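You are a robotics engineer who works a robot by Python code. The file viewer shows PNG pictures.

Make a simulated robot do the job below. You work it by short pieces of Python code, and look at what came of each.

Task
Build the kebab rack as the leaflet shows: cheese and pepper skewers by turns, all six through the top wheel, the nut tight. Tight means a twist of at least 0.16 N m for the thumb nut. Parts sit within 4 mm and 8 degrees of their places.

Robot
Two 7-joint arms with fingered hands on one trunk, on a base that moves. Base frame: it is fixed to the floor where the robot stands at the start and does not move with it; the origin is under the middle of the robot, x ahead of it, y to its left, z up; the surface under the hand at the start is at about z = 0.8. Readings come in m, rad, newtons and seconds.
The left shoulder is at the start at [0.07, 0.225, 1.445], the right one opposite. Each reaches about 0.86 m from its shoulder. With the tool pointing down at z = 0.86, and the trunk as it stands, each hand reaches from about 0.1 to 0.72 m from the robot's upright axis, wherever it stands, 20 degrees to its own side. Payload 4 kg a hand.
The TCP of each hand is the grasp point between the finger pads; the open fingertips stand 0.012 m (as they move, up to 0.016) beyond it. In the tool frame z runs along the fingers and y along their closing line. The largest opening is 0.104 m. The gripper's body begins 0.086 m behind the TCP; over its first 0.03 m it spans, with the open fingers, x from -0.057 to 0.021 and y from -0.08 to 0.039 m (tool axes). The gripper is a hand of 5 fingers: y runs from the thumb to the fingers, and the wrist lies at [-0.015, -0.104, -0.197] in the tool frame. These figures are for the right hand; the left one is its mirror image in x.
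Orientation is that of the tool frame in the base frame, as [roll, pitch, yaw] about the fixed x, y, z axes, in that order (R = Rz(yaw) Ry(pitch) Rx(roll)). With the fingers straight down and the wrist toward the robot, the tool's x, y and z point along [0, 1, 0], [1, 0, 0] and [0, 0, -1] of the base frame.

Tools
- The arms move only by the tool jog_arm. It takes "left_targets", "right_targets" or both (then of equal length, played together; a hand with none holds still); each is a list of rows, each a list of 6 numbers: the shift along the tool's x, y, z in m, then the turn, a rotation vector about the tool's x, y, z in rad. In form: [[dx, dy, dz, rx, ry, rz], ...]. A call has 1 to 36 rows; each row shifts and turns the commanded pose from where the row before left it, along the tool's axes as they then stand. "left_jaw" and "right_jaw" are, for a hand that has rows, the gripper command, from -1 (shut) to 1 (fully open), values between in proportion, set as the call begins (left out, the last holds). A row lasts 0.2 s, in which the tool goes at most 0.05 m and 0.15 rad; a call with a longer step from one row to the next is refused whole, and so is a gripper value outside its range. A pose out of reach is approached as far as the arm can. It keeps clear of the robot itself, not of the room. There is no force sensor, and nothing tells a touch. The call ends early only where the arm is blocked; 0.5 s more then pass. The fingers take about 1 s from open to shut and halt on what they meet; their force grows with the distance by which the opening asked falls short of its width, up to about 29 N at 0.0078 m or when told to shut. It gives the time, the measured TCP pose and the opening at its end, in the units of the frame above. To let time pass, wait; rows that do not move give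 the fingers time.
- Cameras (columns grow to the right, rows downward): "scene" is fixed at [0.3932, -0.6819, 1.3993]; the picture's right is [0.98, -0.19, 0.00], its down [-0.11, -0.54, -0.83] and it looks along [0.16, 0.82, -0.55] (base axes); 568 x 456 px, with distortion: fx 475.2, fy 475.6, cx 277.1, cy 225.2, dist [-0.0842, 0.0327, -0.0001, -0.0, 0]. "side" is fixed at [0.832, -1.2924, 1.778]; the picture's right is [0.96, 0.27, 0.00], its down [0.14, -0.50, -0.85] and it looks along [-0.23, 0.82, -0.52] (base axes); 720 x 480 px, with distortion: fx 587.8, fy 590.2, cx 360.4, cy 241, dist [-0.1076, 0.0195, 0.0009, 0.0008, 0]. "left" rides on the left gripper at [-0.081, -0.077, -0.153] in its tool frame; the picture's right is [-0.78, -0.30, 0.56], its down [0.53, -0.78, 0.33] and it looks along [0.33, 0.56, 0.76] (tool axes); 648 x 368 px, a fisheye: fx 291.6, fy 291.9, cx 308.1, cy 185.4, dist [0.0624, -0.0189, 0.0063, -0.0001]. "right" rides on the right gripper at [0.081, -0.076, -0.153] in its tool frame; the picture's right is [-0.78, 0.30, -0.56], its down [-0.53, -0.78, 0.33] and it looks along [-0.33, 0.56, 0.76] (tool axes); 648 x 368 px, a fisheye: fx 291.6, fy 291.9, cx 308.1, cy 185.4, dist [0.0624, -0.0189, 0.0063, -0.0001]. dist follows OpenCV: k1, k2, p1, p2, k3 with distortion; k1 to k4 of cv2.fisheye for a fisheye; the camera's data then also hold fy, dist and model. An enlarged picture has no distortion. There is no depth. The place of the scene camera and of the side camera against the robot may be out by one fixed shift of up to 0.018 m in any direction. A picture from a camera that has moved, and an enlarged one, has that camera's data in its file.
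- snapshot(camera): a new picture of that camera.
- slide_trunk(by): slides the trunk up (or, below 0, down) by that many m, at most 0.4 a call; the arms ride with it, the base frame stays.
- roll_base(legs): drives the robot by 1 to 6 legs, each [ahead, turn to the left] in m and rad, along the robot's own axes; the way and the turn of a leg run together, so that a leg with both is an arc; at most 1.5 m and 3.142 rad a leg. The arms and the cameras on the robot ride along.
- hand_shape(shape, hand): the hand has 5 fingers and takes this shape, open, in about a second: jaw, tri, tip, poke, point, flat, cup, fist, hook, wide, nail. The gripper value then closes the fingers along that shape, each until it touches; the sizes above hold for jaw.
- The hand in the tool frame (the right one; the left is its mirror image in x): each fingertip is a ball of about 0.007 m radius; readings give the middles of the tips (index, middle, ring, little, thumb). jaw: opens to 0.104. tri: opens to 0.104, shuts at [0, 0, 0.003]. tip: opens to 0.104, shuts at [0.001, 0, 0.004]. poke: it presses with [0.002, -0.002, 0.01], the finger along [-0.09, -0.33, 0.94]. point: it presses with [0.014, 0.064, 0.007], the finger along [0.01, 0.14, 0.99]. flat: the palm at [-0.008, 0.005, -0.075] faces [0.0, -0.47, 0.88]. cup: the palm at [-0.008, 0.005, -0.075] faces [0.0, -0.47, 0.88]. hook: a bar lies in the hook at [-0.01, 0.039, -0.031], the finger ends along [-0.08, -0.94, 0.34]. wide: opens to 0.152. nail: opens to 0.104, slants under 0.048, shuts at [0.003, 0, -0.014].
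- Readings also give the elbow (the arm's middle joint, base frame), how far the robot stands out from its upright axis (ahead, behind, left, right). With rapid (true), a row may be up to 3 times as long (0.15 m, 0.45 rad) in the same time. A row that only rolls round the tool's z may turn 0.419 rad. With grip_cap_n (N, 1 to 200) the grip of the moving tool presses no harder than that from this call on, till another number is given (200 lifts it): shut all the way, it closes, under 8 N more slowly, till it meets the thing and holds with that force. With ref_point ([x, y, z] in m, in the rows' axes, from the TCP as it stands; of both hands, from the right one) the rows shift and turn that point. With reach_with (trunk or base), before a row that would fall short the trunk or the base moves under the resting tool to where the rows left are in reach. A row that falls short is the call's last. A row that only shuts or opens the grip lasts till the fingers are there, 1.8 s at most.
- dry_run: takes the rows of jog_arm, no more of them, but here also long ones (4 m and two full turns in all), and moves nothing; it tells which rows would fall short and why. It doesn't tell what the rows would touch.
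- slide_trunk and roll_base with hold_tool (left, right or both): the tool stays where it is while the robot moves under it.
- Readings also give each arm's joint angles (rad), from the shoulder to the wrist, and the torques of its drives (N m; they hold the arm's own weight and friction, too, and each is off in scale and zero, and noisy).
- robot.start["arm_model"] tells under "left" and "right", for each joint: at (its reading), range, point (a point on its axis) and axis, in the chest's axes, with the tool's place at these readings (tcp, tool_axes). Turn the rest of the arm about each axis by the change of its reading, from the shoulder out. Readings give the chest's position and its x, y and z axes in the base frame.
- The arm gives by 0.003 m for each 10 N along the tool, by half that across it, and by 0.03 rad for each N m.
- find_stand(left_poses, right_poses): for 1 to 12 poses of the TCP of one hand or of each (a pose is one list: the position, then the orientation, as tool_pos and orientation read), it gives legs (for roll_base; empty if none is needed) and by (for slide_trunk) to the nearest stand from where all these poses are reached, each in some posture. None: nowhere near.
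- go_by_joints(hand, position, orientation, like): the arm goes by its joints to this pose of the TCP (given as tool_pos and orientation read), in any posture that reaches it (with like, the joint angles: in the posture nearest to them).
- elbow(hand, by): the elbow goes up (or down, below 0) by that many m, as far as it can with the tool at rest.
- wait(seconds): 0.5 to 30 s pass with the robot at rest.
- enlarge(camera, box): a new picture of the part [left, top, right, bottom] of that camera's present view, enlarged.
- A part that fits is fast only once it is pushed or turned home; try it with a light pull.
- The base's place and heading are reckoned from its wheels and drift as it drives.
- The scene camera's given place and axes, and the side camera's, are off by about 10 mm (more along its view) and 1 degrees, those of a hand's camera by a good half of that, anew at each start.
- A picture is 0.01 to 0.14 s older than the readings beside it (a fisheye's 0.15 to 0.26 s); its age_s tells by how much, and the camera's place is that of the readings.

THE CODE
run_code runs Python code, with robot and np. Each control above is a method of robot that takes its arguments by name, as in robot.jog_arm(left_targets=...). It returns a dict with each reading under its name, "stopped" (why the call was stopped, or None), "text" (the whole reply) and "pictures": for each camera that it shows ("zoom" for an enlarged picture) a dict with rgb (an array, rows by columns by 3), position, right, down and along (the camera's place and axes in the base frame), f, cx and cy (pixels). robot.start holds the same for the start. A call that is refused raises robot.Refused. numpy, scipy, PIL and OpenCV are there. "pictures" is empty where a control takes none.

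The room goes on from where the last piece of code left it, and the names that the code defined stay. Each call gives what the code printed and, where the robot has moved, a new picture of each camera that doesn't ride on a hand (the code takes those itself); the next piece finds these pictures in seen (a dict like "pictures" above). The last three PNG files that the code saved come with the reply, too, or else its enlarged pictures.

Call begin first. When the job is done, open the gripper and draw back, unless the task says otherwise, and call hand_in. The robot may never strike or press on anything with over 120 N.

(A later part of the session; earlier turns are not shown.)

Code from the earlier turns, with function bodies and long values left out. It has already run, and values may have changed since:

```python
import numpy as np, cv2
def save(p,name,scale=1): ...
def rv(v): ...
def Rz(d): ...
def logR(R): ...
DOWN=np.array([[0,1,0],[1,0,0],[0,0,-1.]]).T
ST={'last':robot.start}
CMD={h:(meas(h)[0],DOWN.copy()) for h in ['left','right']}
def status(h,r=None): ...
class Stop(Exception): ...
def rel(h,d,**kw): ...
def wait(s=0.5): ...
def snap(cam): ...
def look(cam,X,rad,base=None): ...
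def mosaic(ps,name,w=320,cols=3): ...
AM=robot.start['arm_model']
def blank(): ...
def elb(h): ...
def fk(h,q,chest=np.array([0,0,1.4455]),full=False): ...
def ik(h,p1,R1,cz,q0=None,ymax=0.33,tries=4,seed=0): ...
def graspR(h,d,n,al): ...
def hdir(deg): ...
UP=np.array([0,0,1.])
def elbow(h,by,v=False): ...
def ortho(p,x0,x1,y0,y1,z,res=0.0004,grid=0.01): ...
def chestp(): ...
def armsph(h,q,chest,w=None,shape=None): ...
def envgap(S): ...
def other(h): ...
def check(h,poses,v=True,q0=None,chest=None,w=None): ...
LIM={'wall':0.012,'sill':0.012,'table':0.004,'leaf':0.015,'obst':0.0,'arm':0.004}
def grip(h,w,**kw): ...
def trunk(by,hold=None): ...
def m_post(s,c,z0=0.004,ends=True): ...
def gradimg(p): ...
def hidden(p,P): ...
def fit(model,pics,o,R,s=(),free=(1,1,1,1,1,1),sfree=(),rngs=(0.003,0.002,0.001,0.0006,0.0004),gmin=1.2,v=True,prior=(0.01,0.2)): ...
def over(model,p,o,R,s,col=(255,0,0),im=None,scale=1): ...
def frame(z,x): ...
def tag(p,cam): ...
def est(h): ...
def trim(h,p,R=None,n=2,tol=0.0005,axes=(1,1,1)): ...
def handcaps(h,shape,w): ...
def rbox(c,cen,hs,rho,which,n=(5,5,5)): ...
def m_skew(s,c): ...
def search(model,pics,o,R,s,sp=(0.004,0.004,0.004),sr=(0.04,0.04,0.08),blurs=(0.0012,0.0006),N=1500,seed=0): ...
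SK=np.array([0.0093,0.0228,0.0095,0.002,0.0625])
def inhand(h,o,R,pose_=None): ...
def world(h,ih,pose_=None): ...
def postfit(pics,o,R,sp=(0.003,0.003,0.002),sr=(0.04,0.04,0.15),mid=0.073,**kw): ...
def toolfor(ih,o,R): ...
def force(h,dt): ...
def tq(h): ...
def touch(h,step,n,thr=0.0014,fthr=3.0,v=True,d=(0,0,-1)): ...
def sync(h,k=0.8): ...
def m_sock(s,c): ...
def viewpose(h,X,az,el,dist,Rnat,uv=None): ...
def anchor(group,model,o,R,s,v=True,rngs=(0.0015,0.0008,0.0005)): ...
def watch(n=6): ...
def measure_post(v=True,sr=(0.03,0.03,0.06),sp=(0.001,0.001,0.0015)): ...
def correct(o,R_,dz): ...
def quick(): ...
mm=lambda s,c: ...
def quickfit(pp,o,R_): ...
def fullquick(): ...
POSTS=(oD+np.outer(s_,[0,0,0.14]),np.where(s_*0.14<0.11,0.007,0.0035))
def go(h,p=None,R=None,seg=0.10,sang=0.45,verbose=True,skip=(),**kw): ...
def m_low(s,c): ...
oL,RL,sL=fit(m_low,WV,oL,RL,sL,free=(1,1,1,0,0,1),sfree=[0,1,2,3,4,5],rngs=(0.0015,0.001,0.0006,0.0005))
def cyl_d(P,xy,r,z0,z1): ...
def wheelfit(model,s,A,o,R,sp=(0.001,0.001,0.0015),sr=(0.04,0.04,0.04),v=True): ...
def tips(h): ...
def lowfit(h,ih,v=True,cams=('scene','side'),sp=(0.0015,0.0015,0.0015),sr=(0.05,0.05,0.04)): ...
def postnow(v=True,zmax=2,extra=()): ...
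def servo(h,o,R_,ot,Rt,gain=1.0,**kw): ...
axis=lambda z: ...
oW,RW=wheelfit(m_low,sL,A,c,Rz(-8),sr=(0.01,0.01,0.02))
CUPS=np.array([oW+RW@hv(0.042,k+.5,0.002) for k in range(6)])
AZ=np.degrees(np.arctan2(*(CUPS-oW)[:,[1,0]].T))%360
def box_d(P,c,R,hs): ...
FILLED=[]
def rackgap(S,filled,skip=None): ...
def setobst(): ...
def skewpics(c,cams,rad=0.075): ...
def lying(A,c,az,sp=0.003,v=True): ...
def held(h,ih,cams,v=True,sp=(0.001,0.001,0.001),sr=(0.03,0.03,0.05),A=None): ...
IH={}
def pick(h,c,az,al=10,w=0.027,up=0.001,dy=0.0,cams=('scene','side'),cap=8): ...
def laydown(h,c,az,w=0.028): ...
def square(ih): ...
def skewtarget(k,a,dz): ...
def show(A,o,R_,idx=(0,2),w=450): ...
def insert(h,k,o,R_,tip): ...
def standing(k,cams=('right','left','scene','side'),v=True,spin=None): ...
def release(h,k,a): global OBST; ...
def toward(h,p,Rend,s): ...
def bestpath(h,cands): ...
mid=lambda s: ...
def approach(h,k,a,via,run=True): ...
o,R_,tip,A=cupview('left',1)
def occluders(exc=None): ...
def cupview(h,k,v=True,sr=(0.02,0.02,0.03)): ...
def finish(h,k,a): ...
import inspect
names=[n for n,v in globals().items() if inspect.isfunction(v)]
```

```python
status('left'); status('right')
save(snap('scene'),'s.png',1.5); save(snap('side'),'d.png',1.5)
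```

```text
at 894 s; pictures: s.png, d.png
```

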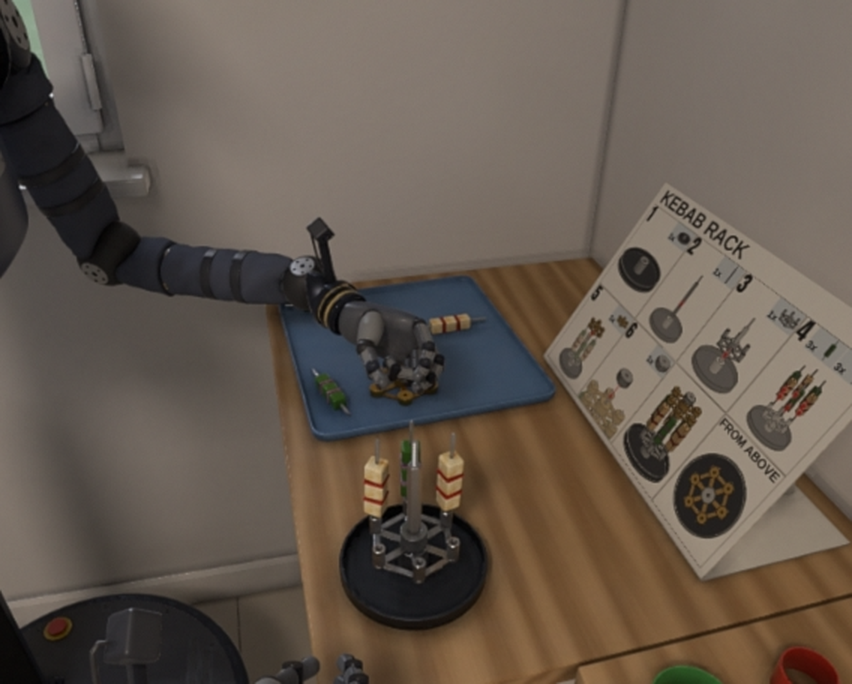

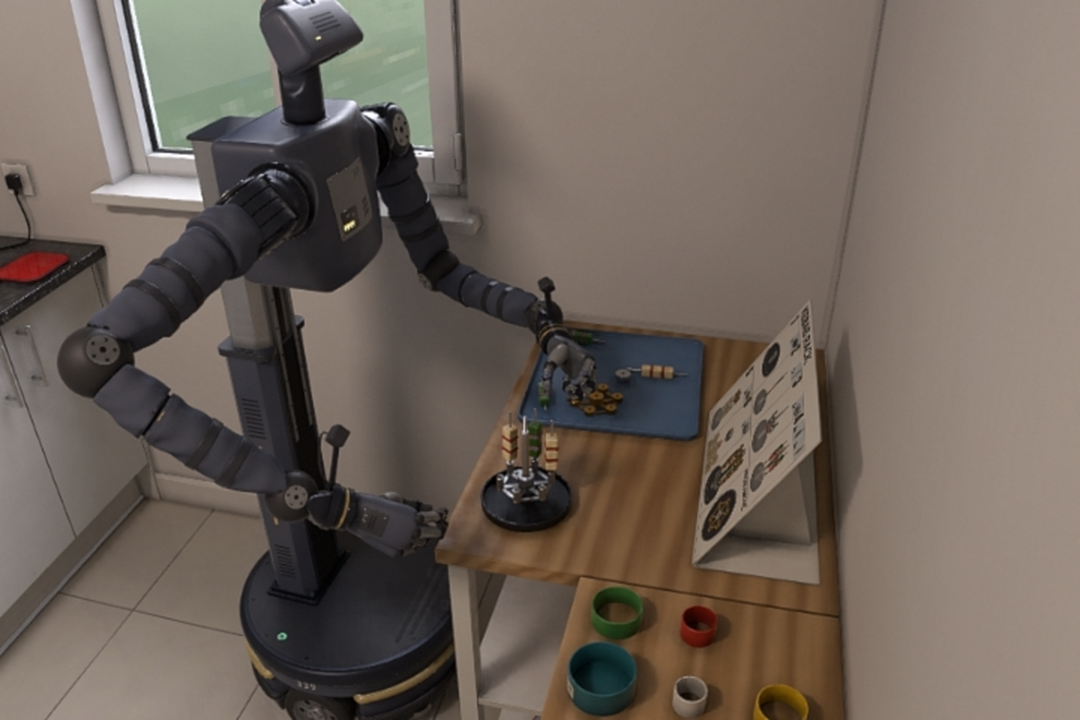

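```python
print(status('left'),elb('left')); print(status('right'),elb('right')); print(LIM)
```

```text
left t=894.2 p=[ 0.5115 -0.0598  0.931 ] err_mm=[-2.5  0.7  1.4] rot_deg=[-0.08  0.1   0.04] w=0.0245 q=[ 0.2   0.23 -0.52  1.56  1.49 -0.55  0.27] elbow [0.1536, 0.2909, 0.951] out [0.573, 0.27, 0.362, 0.611]
right t=894.2 p=[ 0.3968 -0.3682  0.8852] err_mm=[-0.5 -1.   1.2] rot_deg=[ 0.05 -0.01 -0.18] w=0.0116 q=[-0.85  1.3   0.06  1.81  0.33  0.28  1.94] elbow [0.0148, -0.5446, 1.1939] out [0.573, 0.27, 0.362, 0.611]
{'wall': 0.012, 'sill': 0.012, 'table': 0.004, 'leaf': 0.015, 'obst': 0.0, 'arm': 0.004}
at 894 s; pictures: none, as the robot has not moved
```

```python
import time
for c,az in [((0.443,0.09),109),((0.64,0.09),100),((0.64,0.09),115),((0.64,0.09),130),((0.50,0.21),110)]:
    for cz in (1.267,1.36,1.445):
        Rg=graspR('right',hdir(az),UP,10); ok,q,e,m=ik('right',np.array([*c,0.818]),Rg,cz,q0=ST['last']['right_joint angles'],tries=2)
        Rl=graspR('left',hdir(az+180),UP,10); ok2,q2,e2,m2=ik('left',np.array([*c,0.818]),Rl,cz,q0=ST['last']['left_joint angles'],tries=2)
        print(c,az,cz,'R',ok,q.round(2),round(m,2),'L',ok2,e2.round(2),round(m2,2))
for cz in (1.24,1.267,1.3):
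    Rl=graspR('left',hdir(5),UP,10); print(cz,ik('left',np.array([0.645,0.229,0.818]),Rl,cz,q0=ST['last']['left_joint angles'],tries=4))
p=look('scene',[0.56,0.17,0.81],0.26); ortho(p,0.38,0.76,-0.03,0.42,0.812,res=0.0005,grid=0.02).save('a.png')
```

```text
(0.443, 0.09) 109 1.267 R True [ 0.64  0.07 -1.37  1.6  -0.   -1.46  1.  ] 0.47 L True [0.13 0.24 0.94] 0.36
(0.443, 0.09) 109 1.36 R True [ 0.57  0.03 -1.44  1.32 -0.09 -1.22  1.1 ] 0.43 L True [0.13 0.26 1.04] 0.55
(0.443, 0.09) 109 1.445 R True [ 0.59 -0.08 -1.63  0.94 -0.09 -0.96  1.31] 0.32 L True [0.17 0.26 1.13] 0.56
(0.64, 0.09) 100 1.267 R True [ 1.02 -0.21 -1.42  0.7   0.37 -1.02  0.96] 0.19 L True [0.33 0.28 1.08] 0.62
(0.64, 0.09) 100 1.36 R False [ 0.93 -0.35 -1.56  0.29  0.39 -0.69  1.02] 0.05 L True [0.32 0.23 1.14] 0.47
(0.64, 0.09) 100 1.445 R False [ 0.81 -0.35 -1.56  0.19  0.22 -0.53  1.15] 0.05 L False [0.3  0.14 1.23] 0.1
(0.64, 0.09) 115 1.267 R True [ 1.   -0.11 -1.4   0.81  0.44 -0.9   0.69] 0.29 L True [0.35 0.25 1.09] 0.53
(0.64, 0.09) 115 1.36 R False [ 0.93 -0.35 -1.54  0.22  0.55 -0.51  0.63] 0.05 L True [0.33 0.19 1.15] 0.34
(0.64, 0.09) 115 1.445 R False [ 0.81 -0.35 -1.51  0.14  0.32 -0.35  0.79] 0.05 L False [0.31 0.13 1.23] 0.09
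(0.64, 0.09) 130 1.267 R True [ 1.   -0.05 -1.37  0.84  0.61 -0.77  0.34] 0.35 L True [0.36 0.21 1.1 ] 0.43
(0.64, 0.09) 130 1.36 R False [ 0.92 -0.35 -1.28  0.16  0.77 -0.39 -0.03] 0.06 L False [0.33 0.12 1.18] 0.12
(0.64, 0.09) 130 1.445 R False [ 0.81 -0.32 -1.35  0.13  0.68 -0.23  0.08] 0.08 L False [0.31 0.13 1.24] 0.09
(0.5, 0.21) 110 1.267 R True [ 0.87 -0.33 -1.5   0.96  0.2  -1.23  1.07] 0.07 L True [0.14 0.3  0.95] 0.51
(0.5, 0.21) 110 1.36 R False [ 0.75 -0.35 -1.57  0.73  0.1  -0.98  1.15] 0.05 L True [0.15 0.33 1.06] 0.73
(0.5, 0.21) 110 1.445 R False [ 0.64 -0.35 -1.57  0.56 -0.05 -0.76  1.23] 0.05 L True [0.18 0.32 1.15] 0.74
1.24 (np.False_, array([ 1.1944, -0.0869, -1.2902,  0.138 ,  0.6506, -1.6032,  1.9148]), array([0.376 , 0.1772, 1.125 ]), np.float64(0.10308690270756843))
1.267 (np.False_, array([ 1.1525, -0.0877, -1.2409,  0.1322,  0.5925, -1.5546,  1.9331]), array([0.3713, 0.1772, 1.1401]), np.float64(0.09728546993790213))
1.3 (np.False_, array([ 1.1064, -0.0847, -1.2548,  0.1294,  0.5955, -1.4929,  1.9605]), array([0.3651, 0.1781, 1.1591]), np.float64(0.0945247442620972))
at 894 s; pictures: a.png
```

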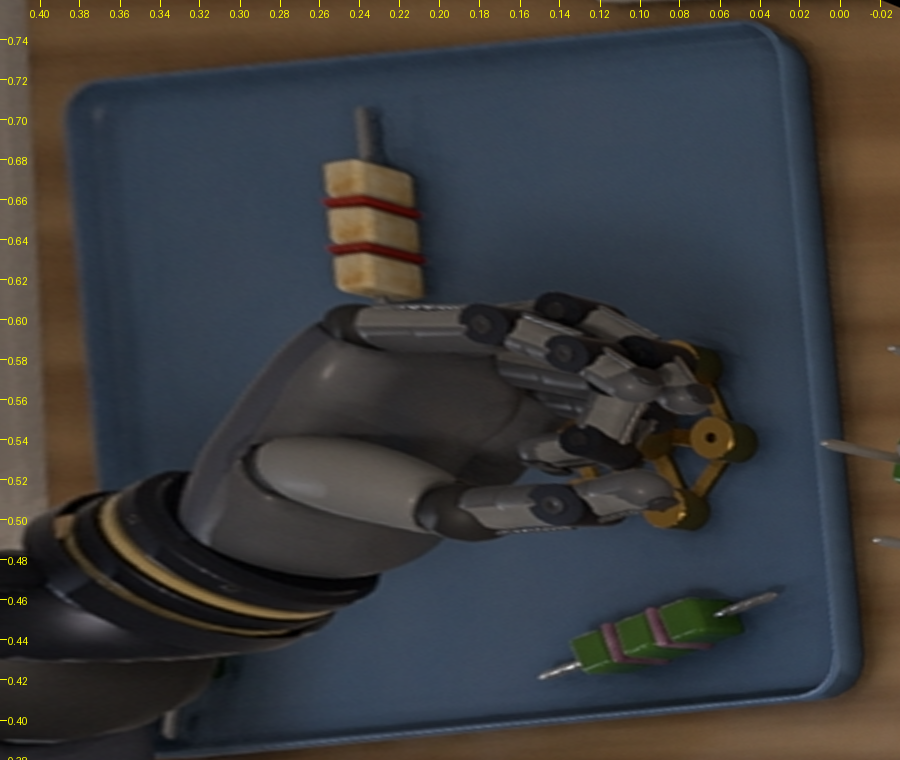

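```python
for h,az in (('left',5),('left',185),('right',185)):
  for al in (-10,0,10,20):
    for cz in (1.15,1.21,1.267,1.33):
        Rl=graspR(h,hdir(az),UP,al); ok,q,e,m=ik(h,np.array([0.645,0.229,0.818]),Rl,cz,q0=ST['last'][h+'_joint angles'],tries=3)
        if ok: print(h,az,al,cz,q.round(2),e.round(2),round(m,2),{k:int(v*1000) for k,v in envgap(armsph(h,q,np.array([0,0,cz]))).items()})
print(np.array(AM['left']['range']).round(2).T)
```

```text
left 5 -10 1.15 [ 0.77 -0.13 -0.14  1.12 -0.7  -1.86  1.69] [0.31 0.18 0.93] 0.15 {'wall': 119, 'sill': 98, 'table': 5, 'leaf': 117, 'obst': 252}
left 5 -10 1.21 [ 0.74 -0.06 -0.28  1.   -0.52 -1.78  1.86] [0.31 0.2  0.98] 0.23 {'wall': 119, 'sill': 96, 'table': 5, 'leaf': 117, 'obst': 259}
left 5 -10 1.267 [ 0.77  0.01 -0.49  0.82 -0.31 -1.66  2.05] [0.31 0.22 1.04] 0.35 {'wall': 119, 'sill': 102, 'table': 5, 'leaf': 117, 'obst': 263}
left 5 -10 1.33 [ 0.89  0.   -0.87  0.45  0.03 -1.42  2.25] [0.33 0.21 1.13] 0.4 {'wall': 119, 'sill': 153, 'table': 5, 'leaf': 117, 'obst': 263}
left 5 0 1.15 [ 1.45  0.25 -1.83  0.9   1.19 -1.72  2.35] [0.39 0.29 1.1 ] 0.28 {'wall': 67, 'sill': 81, 'table': 6, 'leaf': 86, 'obst': 280}
left 5 0 1.21 [ 1.27  0.19 -1.65  0.75  0.97 -1.68  2.29] [0.38 0.27 1.11] 0.32 {'wall': 85, 'sill': 106, 'table': 6, 'leaf': 86, 'obst': 280}
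left 5 0 1.267 [ 1.1   0.07 -1.34  0.49  0.63 -1.6   2.17] [0.37 0.23 1.12] 0.41 {'wall': 119, 'sill': 138, 'table': 6, 'leaf': 86, 'obst': 280}
left 5 10 1.15 [ 1.4   0.11 -1.77  0.56  1.19 -1.79  2.06] [0.39 0.24 1.09] 0.22 {'wall': 114, 'sill': 97, 'table': 5, 'leaf': 54, 'obst': 295}
left 5 10 1.21 [ 1.23 -0.06 -1.33  0.2   0.7  -1.68  1.91] [0.38 0.19 1.11] 0.17 {'wall': 119, 'sill': 139, 'table': 5, 'leaf': 56, 'obst': 282}
left 185 -10 1.15 [ 1.27  0.27 -0.92  0.25  1.61 -1.58 -1.54] [0.38 0.3  1.07] 0.22 {'wall': 49, 'sill': 62, 'table': 5, 'leaf': 1000, 'obst': 344}
left 185 0 1.15 [ 0.99  0.35 -0.4   0.79  1.17 -1.61 -1.41] [0.34 0.33 0.99] 0.4 {'wall': 23, 'sill': 22, 'table': 6, 'leaf': 1000, 'obst': 341}
left 185 0 1.21 [ 1.01  0.36 -0.63  0.61  1.36 -1.43 -1.53] [0.34 0.33 1.06] 0.57 {'wall': 23, 'sill': 44, 'table': 6, 'leaf': 1000, 'obst': 341}
left 185 0 1.267 [ 1.09  0.23 -0.65  0.19  1.38 -1.32 -1.8 ] [0.36 0.29 1.13] 0.16 {'wall': 51, 'sill': 115, 'table': 6, 'leaf': 1000, 'obst': 341}
left 185 10 1.15 [ 0.82  0.34 -0.23  1.06  1.03 -1.58 -1.43] [0.31 0.33 0.95] 0.43 {'wall': 22, 'sill': 11, 'table': 5, 'leaf': 1000, 'obst': 339}
left 185 10 1.21 [ 0.79  0.34 -0.3   0.93  1.08 -1.44 -1.53] [0.31 0.33 1.  ] 0.57 {'wall': 22, 'sill': 14, 'table': 5, 'leaf': 1000, 'obst': 339}
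left 185 10 1.267 [ 0.82  0.35 -0.47  0.74  1.23 -1.27 -1.65] [0.31 0.33 1.07] 0.7 {'wall': 22, 'sill': 39, 'table': 5, 'leaf': 1000, 'obst': 339}
left 185 10 1.33 [ 0.93  0.24 -0.57  0.27  1.38 -1.12 -1.95] [0.34 0.29 1.15] 0.24 {'wall': 53, 'sill': 124, 'table': 5, 'leaf': 1000, 'obst': 338}
left 185 20 1.15 [ 0.69  0.33 -0.15  1.25  0.97 -1.5  -1.48] [0.28 0.33 0.92] 0.51 {'wall': 21, 'sill': 5, 'table': 3, 'leaf': 1000, 'obst': 336}
left 185 20 1.21 [ 0.65  0.34 -0.2   1.14  1.01 -1.36 -1.58] [0.27 0.33 0.97] 0.64 {'wall': 21, 'sill': 0, 'table': 4, 'leaf': 1000, 'obst': 336}
left 185 20 1.267 [ 0.64  0.34 -0.28  0.98  1.09 -1.22 -1.69] [0.27 0.33 1.03] 0.74 {'wall': 21, 'sill': 4, 'table': 4, 'leaf': 1000, 'obst': 336}
left 185 20 1.33 [ 0.71  0.35 -0.53  0.71  1.34 -1.01 -1.86] [0.29 0.33 1.1 ] 0.67 {'wall': 21, 'sill': 46, 'table': 4, 'leaf': 1000, 'obst': 336}
[[-1.15 -0.4  -2.57  0.03 -2.86 -2.01 -3.  ]
 [ 2.97  2.57  2.57  2.51  2.86  2.01  3.  ]]
at 894 s; pictures: none, as the robot has not moved
```

```python
h='left'
go(h,[0.63,-0.08,0.93],verbose=True)
Rg=graspR(h,hdir(5),UP,-4)
R0=CMD[h][1]
print(np.degrees(np.linalg.norm(logR(R0.T@(Rz(-30)@DOWN)))))
path=[(np.array([0.60,-0.03,0.92]),Rz(-40)@DOWN),(np.array([0.60,0.08,0.90]),DOWN),(np.array([0.61,0.2,0.89]),Rz(60)@DOWN),(np.array([0.645,0.229,0.86]),Rg),(np.array([0.645,0.229,0.818]),Rg)]
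for i in range(1,len(path)+1): check(h,path[:i])
blank()
```

```text
left t=895.8 p=[ 0.6279 -0.0808  0.9308] err_mm=[-2.1 -0.8  0.8] rot_deg=[-0.14  0.07 -0.19] w=0.0245 q=[ 0.55  0.06 -0.49  1.02  1.72 -0.64 -0.02] elbow [0.2565, 0.2343, 0.9913] out [0.69, 0.27, 0.308, 0.611]
83.44855231907539
sim left: short 0.0 margin [1.71 0.48 1.45 1.   1.17 0.92 2.69] q [ 0.96  0.26 -1.11  1.41  0.76 -1.08  0.3 ] elbow [0.34  0.293 1.087] {'wall': 53, 'sill': 42, 'table': 88, 'leaf': 131, 'obst': 118, 'arm': 313}
sim left: short 0.0 margin [1.71 0.48 1.45 0.92 1.17 0.65 2.04] q [ 0.81  0.39 -1.03  1.6   0.35 -1.35  0.96] elbow [0.303 0.336 1.059] {'wall': 16, 'sill': 29, 'table': 88, 'leaf': 131, 'obst': 118, 'arm': 313}
sim left: short 0.0 margin [1.71 0.48 1.45 0.92 1.17 0.18 1.38] q [ 0.78  0.31 -0.85  1.38  0.1  -1.83  1.62] elbow [0.305 0.31  1.048] {'wall': 16, 'sill': 26, 'table': 78, 'leaf': 131, 'obst': 118, 'arm': 313}
sim left: short 0.0 margin [1.71 0.48 1.45 0.79 1.17 0.16 0.96] q [ 0.91  0.09 -0.73  0.82  0.   -1.82  2.04] elbow [0.34  0.243 1.075] {'wall': 16, 'sill': 26, 'table': 47, 'leaf': 122, 'obst': 118, 'arm': 313}
sim left: short 0.0 margin [1.71 0.45 1.45 0.63 1.17 0.16 0.92] q [ 0.91  0.05 -0.74  0.66 -0.01 -1.68  2.08] elbow [0.339 0.227 1.073] {'wall': 16, 'sill': 26, 'table': 5, 'leaf': 98, 'obst': 118, 'arm': 313}
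at 896 s; pictures: scene, side, a.png
```

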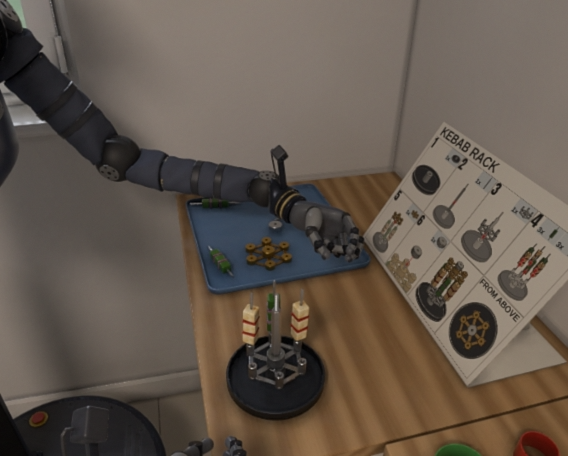

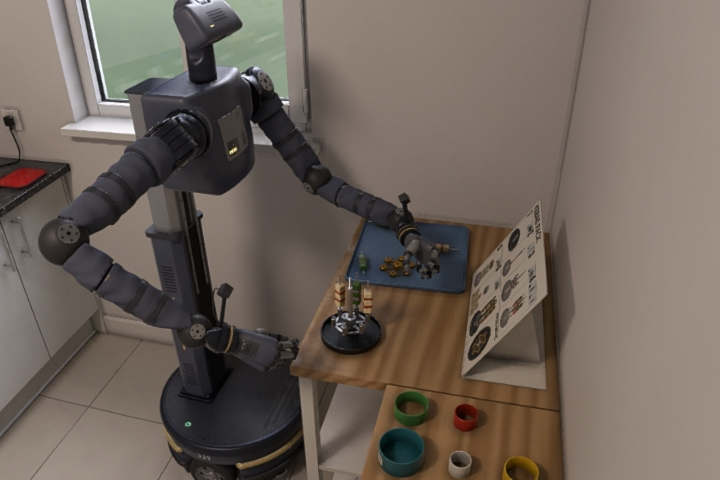

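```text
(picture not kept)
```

```python
h='left'
go(h,[0.62,-0.03,0.92],Rz(-35)@DOWN,seg=0.04,sang=0.25)
go(h,[0.635,0.08,0.90],Rz(15)@DOWN,seg=0.04,sang=0.25)
go(h,[0.63,0.2,0.88],Rz(70)@DOWN,seg=0.04,sang=0.25)
pick(h,[0.645,0.229],5,al=-4)
```

```text
left t=901.7 p=[ 0.6197 -0.0291  0.9191] err_mm=[-0.3  0.9 -0.9] rot_deg=[ 0.21 -0.1   0.06] w=0.0245 q=[ 0.98  0.23 -1.12  1.34  0.72 -1.08  0.38] elbow [0.3466, 0.2839, 1.0928] out [0.676, 0.27, 0.361, 0.611]
left t=905.2 p=[0.6352 0.0813 0.9004] err_mm=[0.2 1.3 0.4] rot_deg=[-0.21  0.33  0.14] w=0.0245 q=[ 0.88  0.28 -1.03  1.4   0.28 -1.44  1.15] elbow [0.324, 0.2989, 1.0692] out [0.691, 0.27, 0.377, 0.611]
left t=908.6 p=[0.6304 0.2022 0.8779] err_mm=[ 0.4  2.2 -2.1] rot_deg=[ 0.03 -0.01 -0.2 ] w=0.0245 q=[ 0.86  0.23 -0.87  1.17  0.11 -1.82  1.75] elbow [0.324, 0.2859, 1.0613] out [0.666, 0.27, 0.366, 0.611]
left t=910.2 p=[0.6444 0.2302 0.8593] err_mm=[-0.6  1.2 -0.4] rot_deg=[-0.23  0.31  0.23] w=0.0263 q=[ 0.92  0.11 -0.76  0.83  0.04 -1.82  2.06] elbow [0.3389, 0.2492, 1.0772] out [0.674, 0.27, 0.326, 0.611]
fit ['42/98:0.08', '85/98:0.07', '83/98:0.08']
skewer [0.6439 0.2283 0.8145] 5.9
trim left left over mm [0.4 0.7 2.1]
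down [-0.1 -2.3  0.1] F [1.  0.8 0.9]
[ -9.1  13.4   4.1   8.   13.5   4.5  -0.5 -16.9   2.9]
[ -9.1  13.4   4.1   8.   13.5   4.5  -0.5 -16.9   2.9]
fit ['45/98:0.04', '63/98:0.11', '72/98:0.09']
held at [0.6435 0.2241 0.8352] in hand [-0.1 -2.3  2.3] axis [-0.997 -0.04   0.063] face [-0.065  0.036 -0.997]
at 921 s; pictures: scene, side, a.png
```

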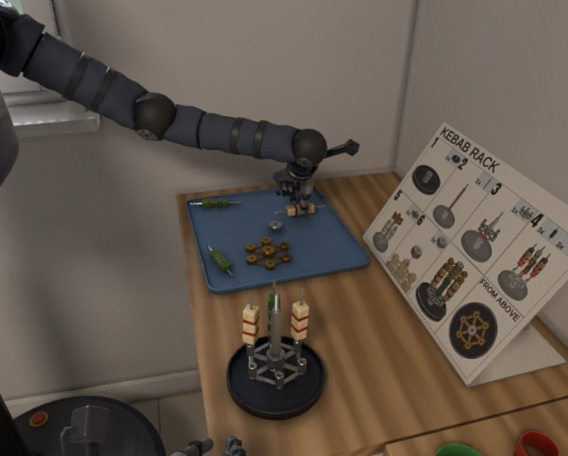

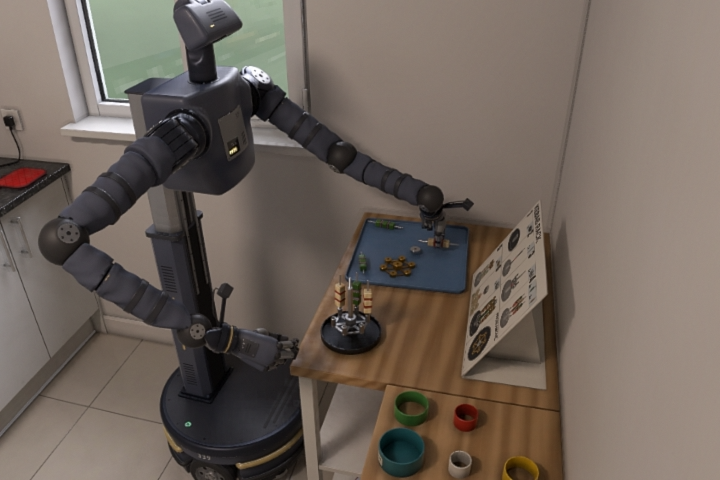

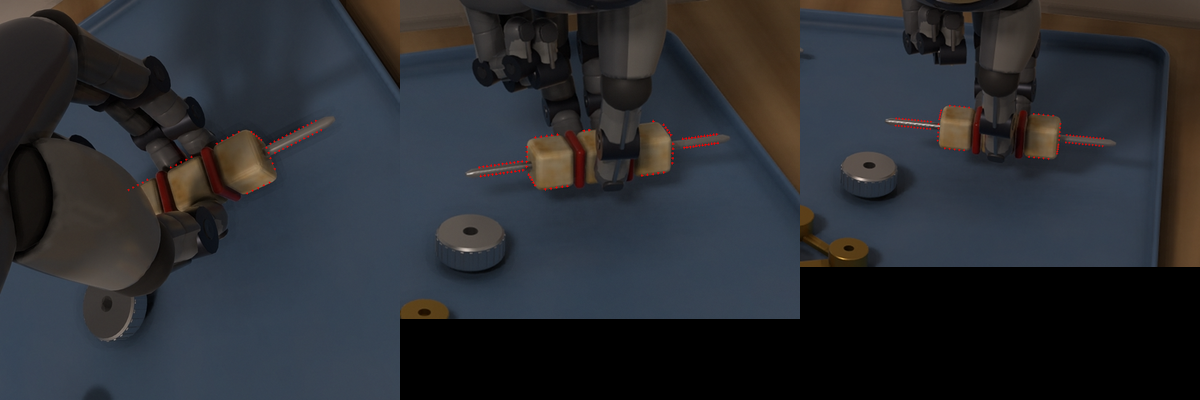

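```python
h='left'
rel(h,[0,0,0.03],step=0.01,verbose=False)
p,R_=toolfor(IH[h],np.array([0.645,0.10,0.8142]),frame(hdir(298),UP))
check(h,[(p+[0,0,0.045],R_),(p,R_)])
go(h,p+[0,0,0.045],R_,seg=0.04,sang=0.25,step=0.02,ang=0.1)
wait(); sync(h)
laydown(h,[0.645,0.10],298)
wait()
A=skewpics([0.645,0.10,0.815],('left','scene','side')); o,R_=lying(A,[0.645,0.10],298); print(o,np.degrees(np.arctan2(R_[1,2],R_[0,2])))
mosaic([over(m_skew,p,o,R_,SK) for p in A],'a.png',400,3)
```

```text
sim left: short 0.0 margin [1.95 0.52 1.5  0.84 2.72 0.16 0.95] q [ 0.79  0.21 -1.07  1.18  0.11 -1.31  1.45] elbow [0.309 0.278 1.043] {'wall': 64, 'sill': 59, 'table': 5, 'leaf': 76, 'obst': 167, 'arm': 313}
left t=927.0 p=[0.6454 0.1011 0.8606] err_mm=[-1.4 -0.2 -1. ] rot_deg=[ 0.11  0.11 -0.04] w=0.0134 q=[ 0.83  0.24 -1.04  1.29  0.15 -1.42  1.42] elbow [0.3131, 0.2868, 1.0546] out [0.691, 0.27, 0.368, 0.611]
touch True [-0.1  0.2  1.9]
fit ['52/98:0.11', '68/98:0.10', '58/98:0.15']
[0.6454 0.1016 0.8143] -63.455870291221714
at 937 s; pictures: scene, side, a.png
```

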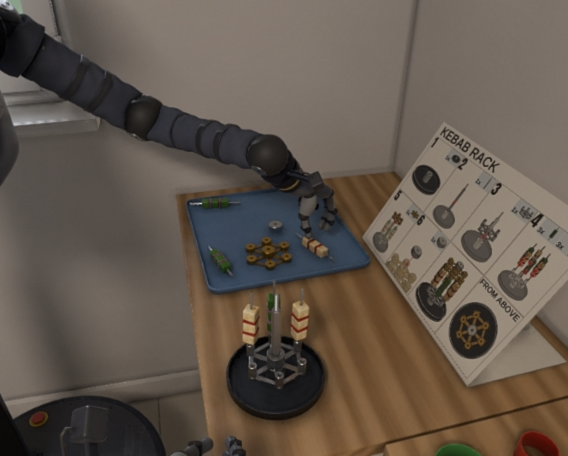

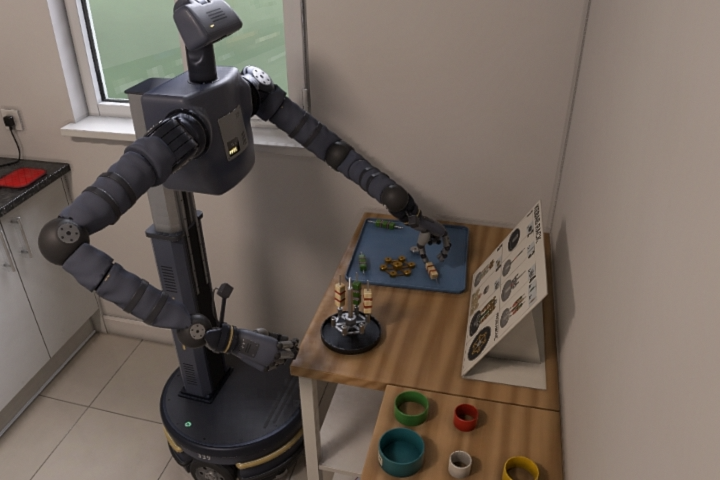

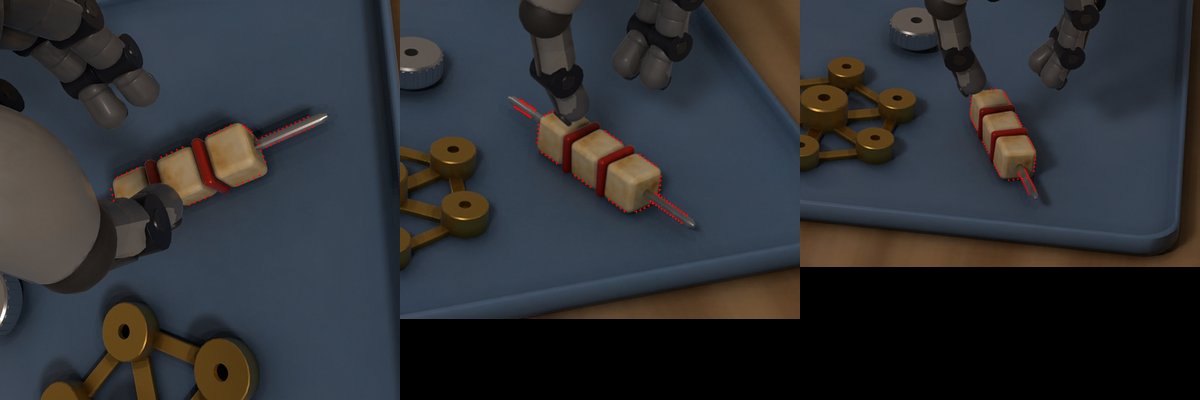

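```python
h='left'
go(h,[0.66,0.15,0.90],Rz(40)@DOWN,seg=0.04,sang=0.25,verbose=False)
PARKL=(np.array([0.66,0.27,0.90]),Rz(55)@DOWN)
go(h,*PARKL,seg=0.04,sang=0.25)
h='right'
elbow(h,-0.08,True)
Rg=graspR(h,hdir(109),UP,10); R0=CMD[h][1]
print(np.degrees(logR(Rg@R0.T)))
f=lambda s:R0@rv(s*logR(R0.T@Rg))
cands=[]
for s1,s2 in((0.2,0.6),(0.5,0.9),(0.8,1)):
  for x in(0.33,0.36):
    cands.append([(np.array([x,-0.33,0.92]),f(s1)),(np.array([x,-0.2,0.92]),f(s2)),(np.array([x+0.03,-0.05,0.9]),Rg),(np.array([0.443,0.09,0.86]),Rg),(np.array([0.443,0.09,0.818]),Rg)])
for c in cands: check(h,c)
blank()
```

```text
left t=942.8 p=[0.66   0.2674 0.8997] err_mm=[ 0.  -2.6 -0.3] rot_deg=[-0.02  0.23 -0.21] w=0.0268 q=[ 0.76  0.26 -0.54  1.23 -0.07 -1.63  1.26] elbow [0.3006, 0.2983, 1.0467] out [0.703, 0.27, 0.375, 0.611]
right t=944.5 p=[ 0.3967 -0.3681  0.8852] err_mm=[-0.6 -0.9  1.2] rot_deg=[ 0.05 -0.01 -0.18] w=0.0116 q=[-0.74  0.98  0.24  1.81 -0.92  0.4   2.98] elbow [-0.0365, -0.5039, 1.1185] out [0.702, 0.27, 0.376, 0.57] None
[-69.2936  -3.1798  38.0229]
sim right: short 315.1 margin [0.02 0.39 1.42 0.02 1.69 0.28 0.02] q [ 0.44  0.   -1.14  1.6  -0.18 -1.44  0.78] elbow [ 0.217 -0.208  0.972] {'wall': 227, 'sill': 212, 'table': 5, 'leaf': 245, 'obst': 60, 'arm': 45}
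sim right: short 397.0 margin [0.02 0.02 1.41 0.02 1.84 0.54 0.02] q [-1.13  2.55  0.85  2.19  0.49 -1.47  2.3 ] elbow [ 0.33  -0.398  1.375] {'wall': 442, 'sill': 439, 'table': 69, 'leaf': 334, 'obst': 23, 'arm': 220}
sim right: short 300.6 margin [0.02 0.14 1.55 0.02 0.02 0.44 0.02] q [-0.08 -0.26 -0.66  1.92 -2.84  1.27  2.98] elbow [ 0.061 -0.127  0.952] {'wall': 201, 'sill': 201, 'table': 65, 'leaf': 377, 'obst': 79, 'arm': 33}
sim right: short 346.9 margin [0.02 0.14 1.34 0.02 0.02 0.44 0.02] q [-0.08 -0.26 -0.66  1.92 -2.84  1.27  2.98] elbow [ 0.061 -0.128  0.952] {'wall': 201, 'sill': 203, 'table': 65, 'leaf': 377, 'obst': 50, 'arm': 35}
sim right: short 289.6 margin [0.02 0.14 1.53 0.02 0.02 0.44 0.02] q [-0.08 -0.26 -0.66  1.92 -2.84  1.27  2.98] elbow [ 0.061 -0.127  0.952] {'wall': 201, 'sill': 201, 'table': 64, 'leaf': 377, 'obst': 79, 'arm': 33}
sim right: short 333.8 margin [0.02 0.14 1.51 0.02 0.02 0.44 0.02] q [-0.08 -0.26 -0.66  1.92 -2.84  1.27  2.98] elbow [ 0.061 -0.128  0.952] {'wall': 201, 'sill': 202, 'table': 64, 'leaf': 377, 'obst': 53, 'arm': 34}
at 945 s; pictures: scene, side, a.png
```

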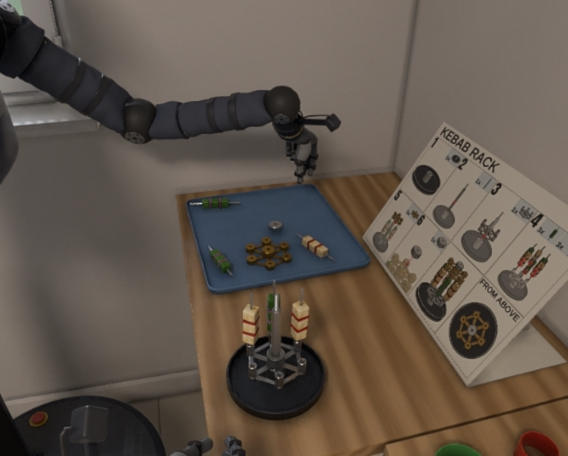

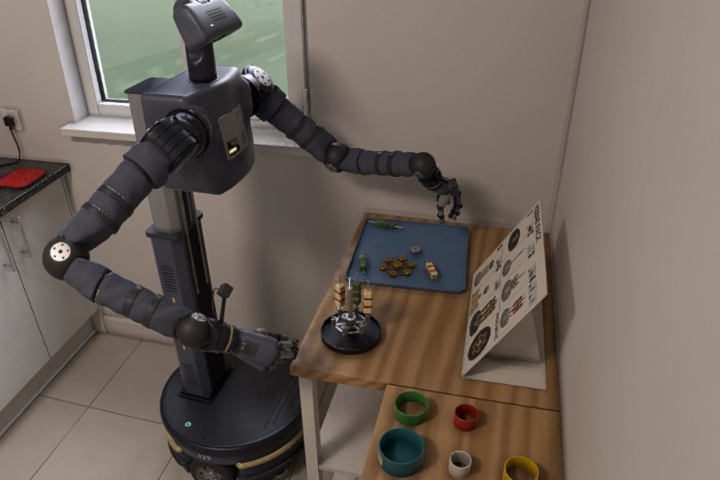

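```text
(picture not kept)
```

```python
h='right'
elbow(h,0.08,True)
R0=CMD[h][1]
cands=[]
for R1 in (Rz(50)@DOWN,Rz(20)@DOWN,Rz(70)@DOWN):
    cands.append([(np.array([0.40,-0.37,0.90]),R1),(np.array([0.37,-0.3,0.92]),Rz(30)@DOWN),(np.array([0.37,-0.2,0.92]),Rg),(np.array([0.40,-0.05,0.9]),Rg),(np.array([0.443,0.09,0.86]),Rg),(np.array([0.443,0.09,0.818]),Rg)])
for c in cands: check(h,c[:1]); check(h,c)
blank()
```

```text
right t=946.4 p=[ 0.397  -0.3682  0.8853] err_mm=[-0.3 -1.   1.3] rot_deg=[ 0.05 -0.01 -0.18] w=0.0116 q=[-0.87  1.3   0.09  1.82  0.31  0.27  1.96] elbow [0.0169, -0.5415, 1.1917] out [0.703, 0.27, 0.376, 0.611] None
sim right: short 0.2 margin [0.02 0.96 2.04 0.58 1.64 1.5  0.71] q [-1.09  1.6   0.53  1.93 -1.23  0.51  2.3 ] elbow [ 0.096 -0.555  1.257] {'wall': 569, 'sill': 569, 'table': 61, 'leaf': 368, 'obst': 108, 'arm': 313}
sim right: short 557.2 margin [0.02 0.02 0.95 0.02 0.15 0.02 0.02] q [-1.13  2.55  1.58  2.15 -2.12  1.99  2.98] elbow [ 0.327 -0.394  1.384] {'wall': 456, 'sill': 511, 'table': 61, 'leaf': 359, 'obst': 61, 'arm': 264}
sim right: short 83.1 margin [0.02 1.11 2.03 0.4  0.67 0.83 0.02] q [-0.36  0.76  0.32  2.12 -2.19  1.18  2.95] elbow [ 0.005 -0.457  1.036] {'wall': 569, 'sill': 569, 'table': 62, 'leaf': 523, 'obst': 108, 'arm': 313}
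sim right: short 181.3 margin [0.02 0.14 1.82 0.02 0.02 0.42 0.02] q [-0.07 -0.26 -0.67  1.92 -2.84  1.28  2.98] elbow [ 0.063 -0.129  0.947] {'wall': 202, 'sill': 202, 'table': 62, 'leaf': 361, 'obst': 42, 'arm': 35}
sim right: short 0.0 margin [0.28 1.08 2.11 0.7  1.65 1.08 0.99] q [ 0.09  1.39 -0.46  1.8  -1.21  0.93  1.94] elbow [ 0.094 -0.548  1.197] {'wall': 569, 'sill': 569, 'table': 61, 'leaf': 362, 'obst': 108, 'arm': 313}
sim right: short 181.3 margin [0.28 0.14 1.82 0.02 0.02 0.42 0.02] q [-0.07 -0.26 -0.67  1.92 -2.84  1.28  2.98] elbow [ 0.063 -0.129  0.947] {'wall': 202, 'sill': 203, 'table': 61, 'leaf': 359, 'obst': 42, 'arm': 36}
at 946 s; pictures: scene, side, a.png
```

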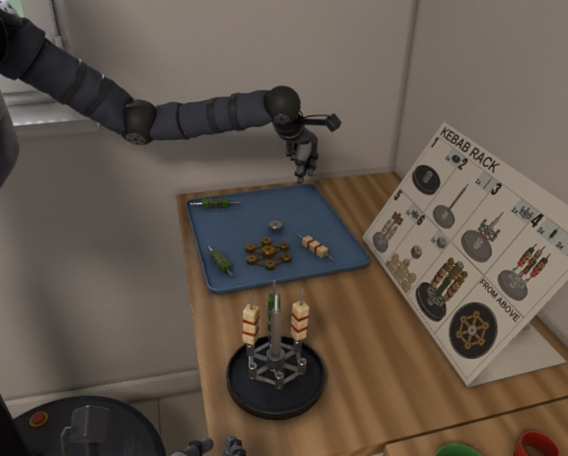

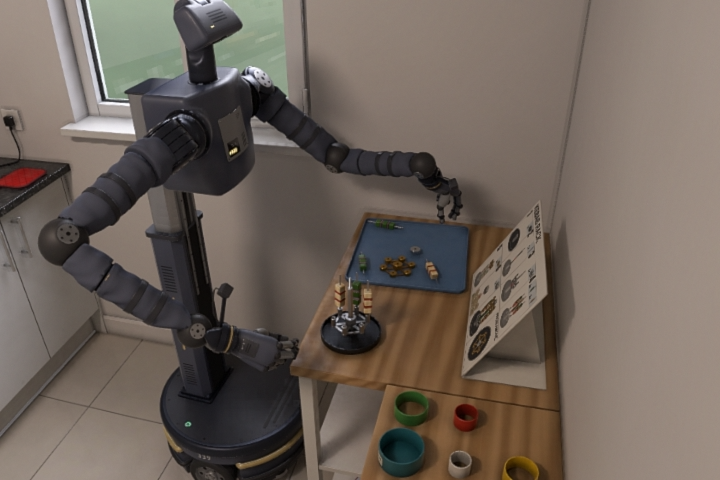

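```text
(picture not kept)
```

```python
def jpath(h,qs,n=6):
    out=[]; q0=np.array(ST['last'][h+'_joint angles'])
    for q1 in qs:
        m=max(2,int(np.abs(q1-q0).max()/0.15))
        for s in np.linspace(0,1,m+1)[1:]:
            p,R=fk(h,q0+s*(q1-q0),chestp())[:2]; out.append((p,R))
        q0=q1
    return out
qn=np.array(ST['last']['right_joint angles'])
for P1,R1 in [([0.37,-0.28,0.93],Rz(45)@DOWN),([0.38,-0.1,0.92],Rg)]:
    ok,q1,e,m=ik('right',np.array(P1),R1,chestp()[2],q0=[0.3,0.5,-0.9,1.9,0,-1.2,1.2],tries=1); print(ok,q1.round(2),e.round(2))
    for d6 in (0,-0.5):
        qa=qn.copy(); qa[5]+=d6
        pth=jpath('right',[qa,q1]); print(np.array([p for p,R in pth])[::2].round(3).tolist()); check('right',pth)
blank()
```

```text
True [ 0.29  1.54 -0.8   2.27  1.2  -0.56 -0.  ] [ 0.09 -0.55  1.24]
[[0.397, -0.368, 0.885], [0.409, -0.354, 0.889], [0.427, -0.33, 0.896], [0.433, -0.311, 0.902], [0.43, -0.296, 0.908], [0.417, -0.286, 0.914], [0.397, -0.281, 0.921], [0.37, -0.28, 0.93]]
sim right: short 0.0 margin [0.28 1.02 1.43 0.24 1.66 1.45 1.04] q [ 0.61  1.55 -1.12  2.27  1.2  -0.55  0.01] elbow [ 0.092 -0.555  1.247] {'wall': 569, 'sill': 569, 'table': 60, 'leaf': 321, 'obst': 63, 'arm': 313}
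[[0.397, -0.394, 0.859], [0.384, -0.453, 0.817], [0.402, -0.409, 0.831], [0.411, -0.372, 0.848], [0.412, -0.342, 0.866], [0.406, -0.318, 0.884], [0.394, -0.299, 0.903], [0.379, -0.286, 0.921]]
sim right: short 0.0 margin [0.27 1.03 1.89 0.24 1.66 1.44 1.05] q [ 0.16  1.53 -0.67  2.27  1.2  -0.57 -0.01] elbow [ 0.089 -0.554  1.242] {'wall': 569, 'sill': 569, 'table': 3, 'leaf': 324, 'obst': 65, 'arm': 313}
True [ 0.94  0.71 -1.56  2.38  0.28 -1.6   1.22] [ 0.28 -0.43  1.11]
[[0.397, -0.368, 0.885], [0.402, -0.347, 0.867], [0.411, -0.287, 0.841], [0.417, -0.213, 0.836], [0.412, -0.143, 0.849], [0.398, -0.097, 0.873], [0.383, -0.089, 0.902]]
sim right: short 0.0 margin [0.28 1.06 1.38 0.13 2.55 0.34 1.04] q [ 0.58  0.66 -1.19  2.38  0.17 -1.67  0.93] elbow [ 0.225 -0.412  1.039] {'wall': 415, 'sill': 372, 'table': 17, 'leaf': 290, 'obst': -5, 'arm': 212}
[[0.397, -0.394, 0.859], [0.384, -0.453, 0.817], [0.385, -0.39, 0.796], [0.394, -0.306, 0.792], [0.401, -0.219, 0.81], [0.399, -0.148, 0.843], [0.389, -0.105, 0.882], [0.38, -0.1, 0.92]]
sim right: short 0.0 margin [0.27 1.03 1.47 0.13 2.55 0.32 1.05] q [ 0.49  0.63 -1.1   2.38  0.13 -1.68  0.85] elbow [ 0.208 -0.404  1.022] {'wall': 415, 'sill': 372, 'table': -9, 'leaf': 290, 'obst': -10, 'arm': 212}
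at 946 s; pictures: a.png
```

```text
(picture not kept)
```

```python
h='right'
ok,q1,e,m=ik('right',np.array([0.37,-0.28,0.93]),Rz(45)@DOWN,chestp()[2],q0=[0.3,0.5,-0.9,1.9,0,-1.2,1.2],tries=1)
pth=jpath('right',[q1])
for p,R_ in pth[1::2]+[pth[-1]]: go(h,p,R_,verbose=False)
print(status(h),elb(h))
trunk(0.06)
elbow(h,-0.08,True)
check(h,[(np.array([0.38,-0.2,0.95]),Rz(35)@DOWN),(np.array([0.40,-0.05,0.9]),Rg),(np.array([0.443,0.09,0.86]),Rg),(np.array([0.443,0.09,0.818]),Rg)])
blank()
```

```text
right t=952.7 p=[ 0.3696 -0.2804  0.9296] err_mm=[-0.4 -0.4 -0.4] rot_deg=[-0.19 -0.14 -0.01] w=0.0116 q=[ 0.52  1.55 -1.04  2.27  1.2  -0.56  0.01] elbow [0.0923, -0.5529, 1.247] out [0.703, 0.27, 0.376, 0.623]
chest [-0.0003, -0.0002, 1.3253] None
left t=954.0 p=[0.6592 0.269  0.9589] err_mm=[-0.8 -1.  -1.1] rot_deg=[-0.08  0.34 -0.21] w=0.0268 q=[ 0.75  0.26 -0.53  1.23 -0.08 -1.63  1.26] elbow [0.3028, 0.3008, 1.1009] out [0.703, 0.27, 0.375, 0.623]
right t=954.0 p=[ 0.3694 -0.2801  0.9887] err_mm=[-0.6 -0.1 -1.3] rot_deg=[-0.11 -0.06 -0.01] w=0.0116 q=[ 0.55  1.54 -1.08  2.27  1.18 -0.55  0.02] elbow [0.0934, -0.5558, 1.3078] out [0.703, 0.27, 0.375, 0.623]
right t=956.1 p=[ 0.3687 -0.279   0.9896] err_mm=[-1.3  1.  -0.4] rot_deg=[-0.11 -0.06 -0.01] w=0.0116 q=[-0.37  1.28 -0.01  2.27  1.2  -0.82 -0.15] elbow [0.0531, -0.5405, 1.2277] out [0.703, 0.27, 0.375, 0.619] None
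sim right: short 0.0 margin [0.86 0.3  1.63 0.21 1.74 0.56 2.38] q [ 0.22 -0.1  -0.94  1.44 -0.39 -1.22  0.63] elbow [ 0.154 -0.176  1.009] {'wall': 227, 'sill': 212, 'table': 5, 'leaf': 245, 'obst': 30, 'arm': 79}
at 956 s; pictures: scene, side, a.png
```

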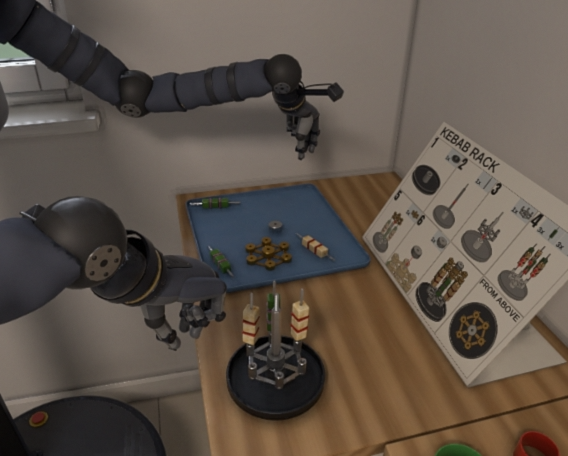

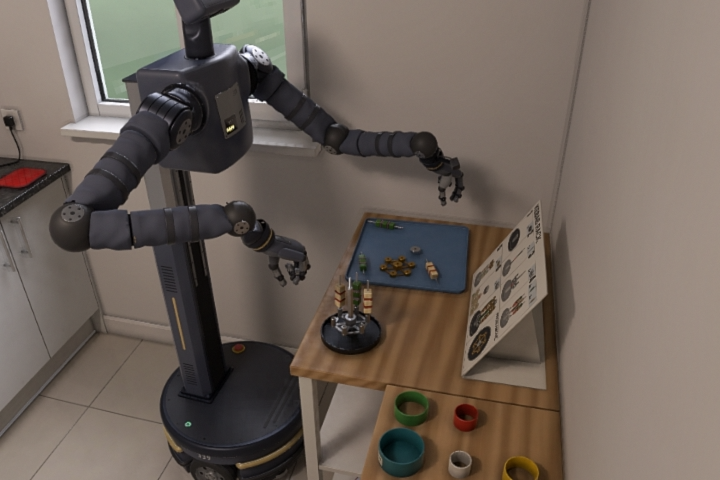

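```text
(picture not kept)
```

```python
h='right'
go(h,[0.37,-0.2,0.95],Rz(35)@DOWN,verbose=False); go(h,[0.39,-0.05,0.91],Rg,verbose=False); grip(h,0.027,grip_cap_n=7)
go(h,[0.443,0.09,0.86],Rg); wait(); sync(h)
A=skewpics([0.443,0.09,0.815],('right','scene','side')); o,R_=lying(A,[0.443,0.09],109); print(o,np.degrees(np.arctan2(R_[1,2],R_[0,2])))
mosaic([over(m_skew,p,o,R_,SK) for p in A],'a.png',400,3)
ortho(A[0],0.385,0.515,0.02,0.16,0.8145,res=0.0002).save('b.png')
```

```text
right t=962.5 p=[0.4426 0.0886 0.8602] err_mm=[-0.4 -1.4  0.2] rot_deg=[-0.2  -0.03  0.43] w=0.0261 q=[ 0.32 -0.04 -1.03  1.57 -0.28 -1.37  0.67] elbow [0.186, -0.1976, 1.0138] out [0.702, 0.27, 0.376, 0.308]
fit ['52/98:0.08', '59/98:0.13', '73/98:0.16']
[0.4422 0.0878 0.814 ] 109.58655315634793
at 963 s; pictures: scene, side, a.png, b.png
```

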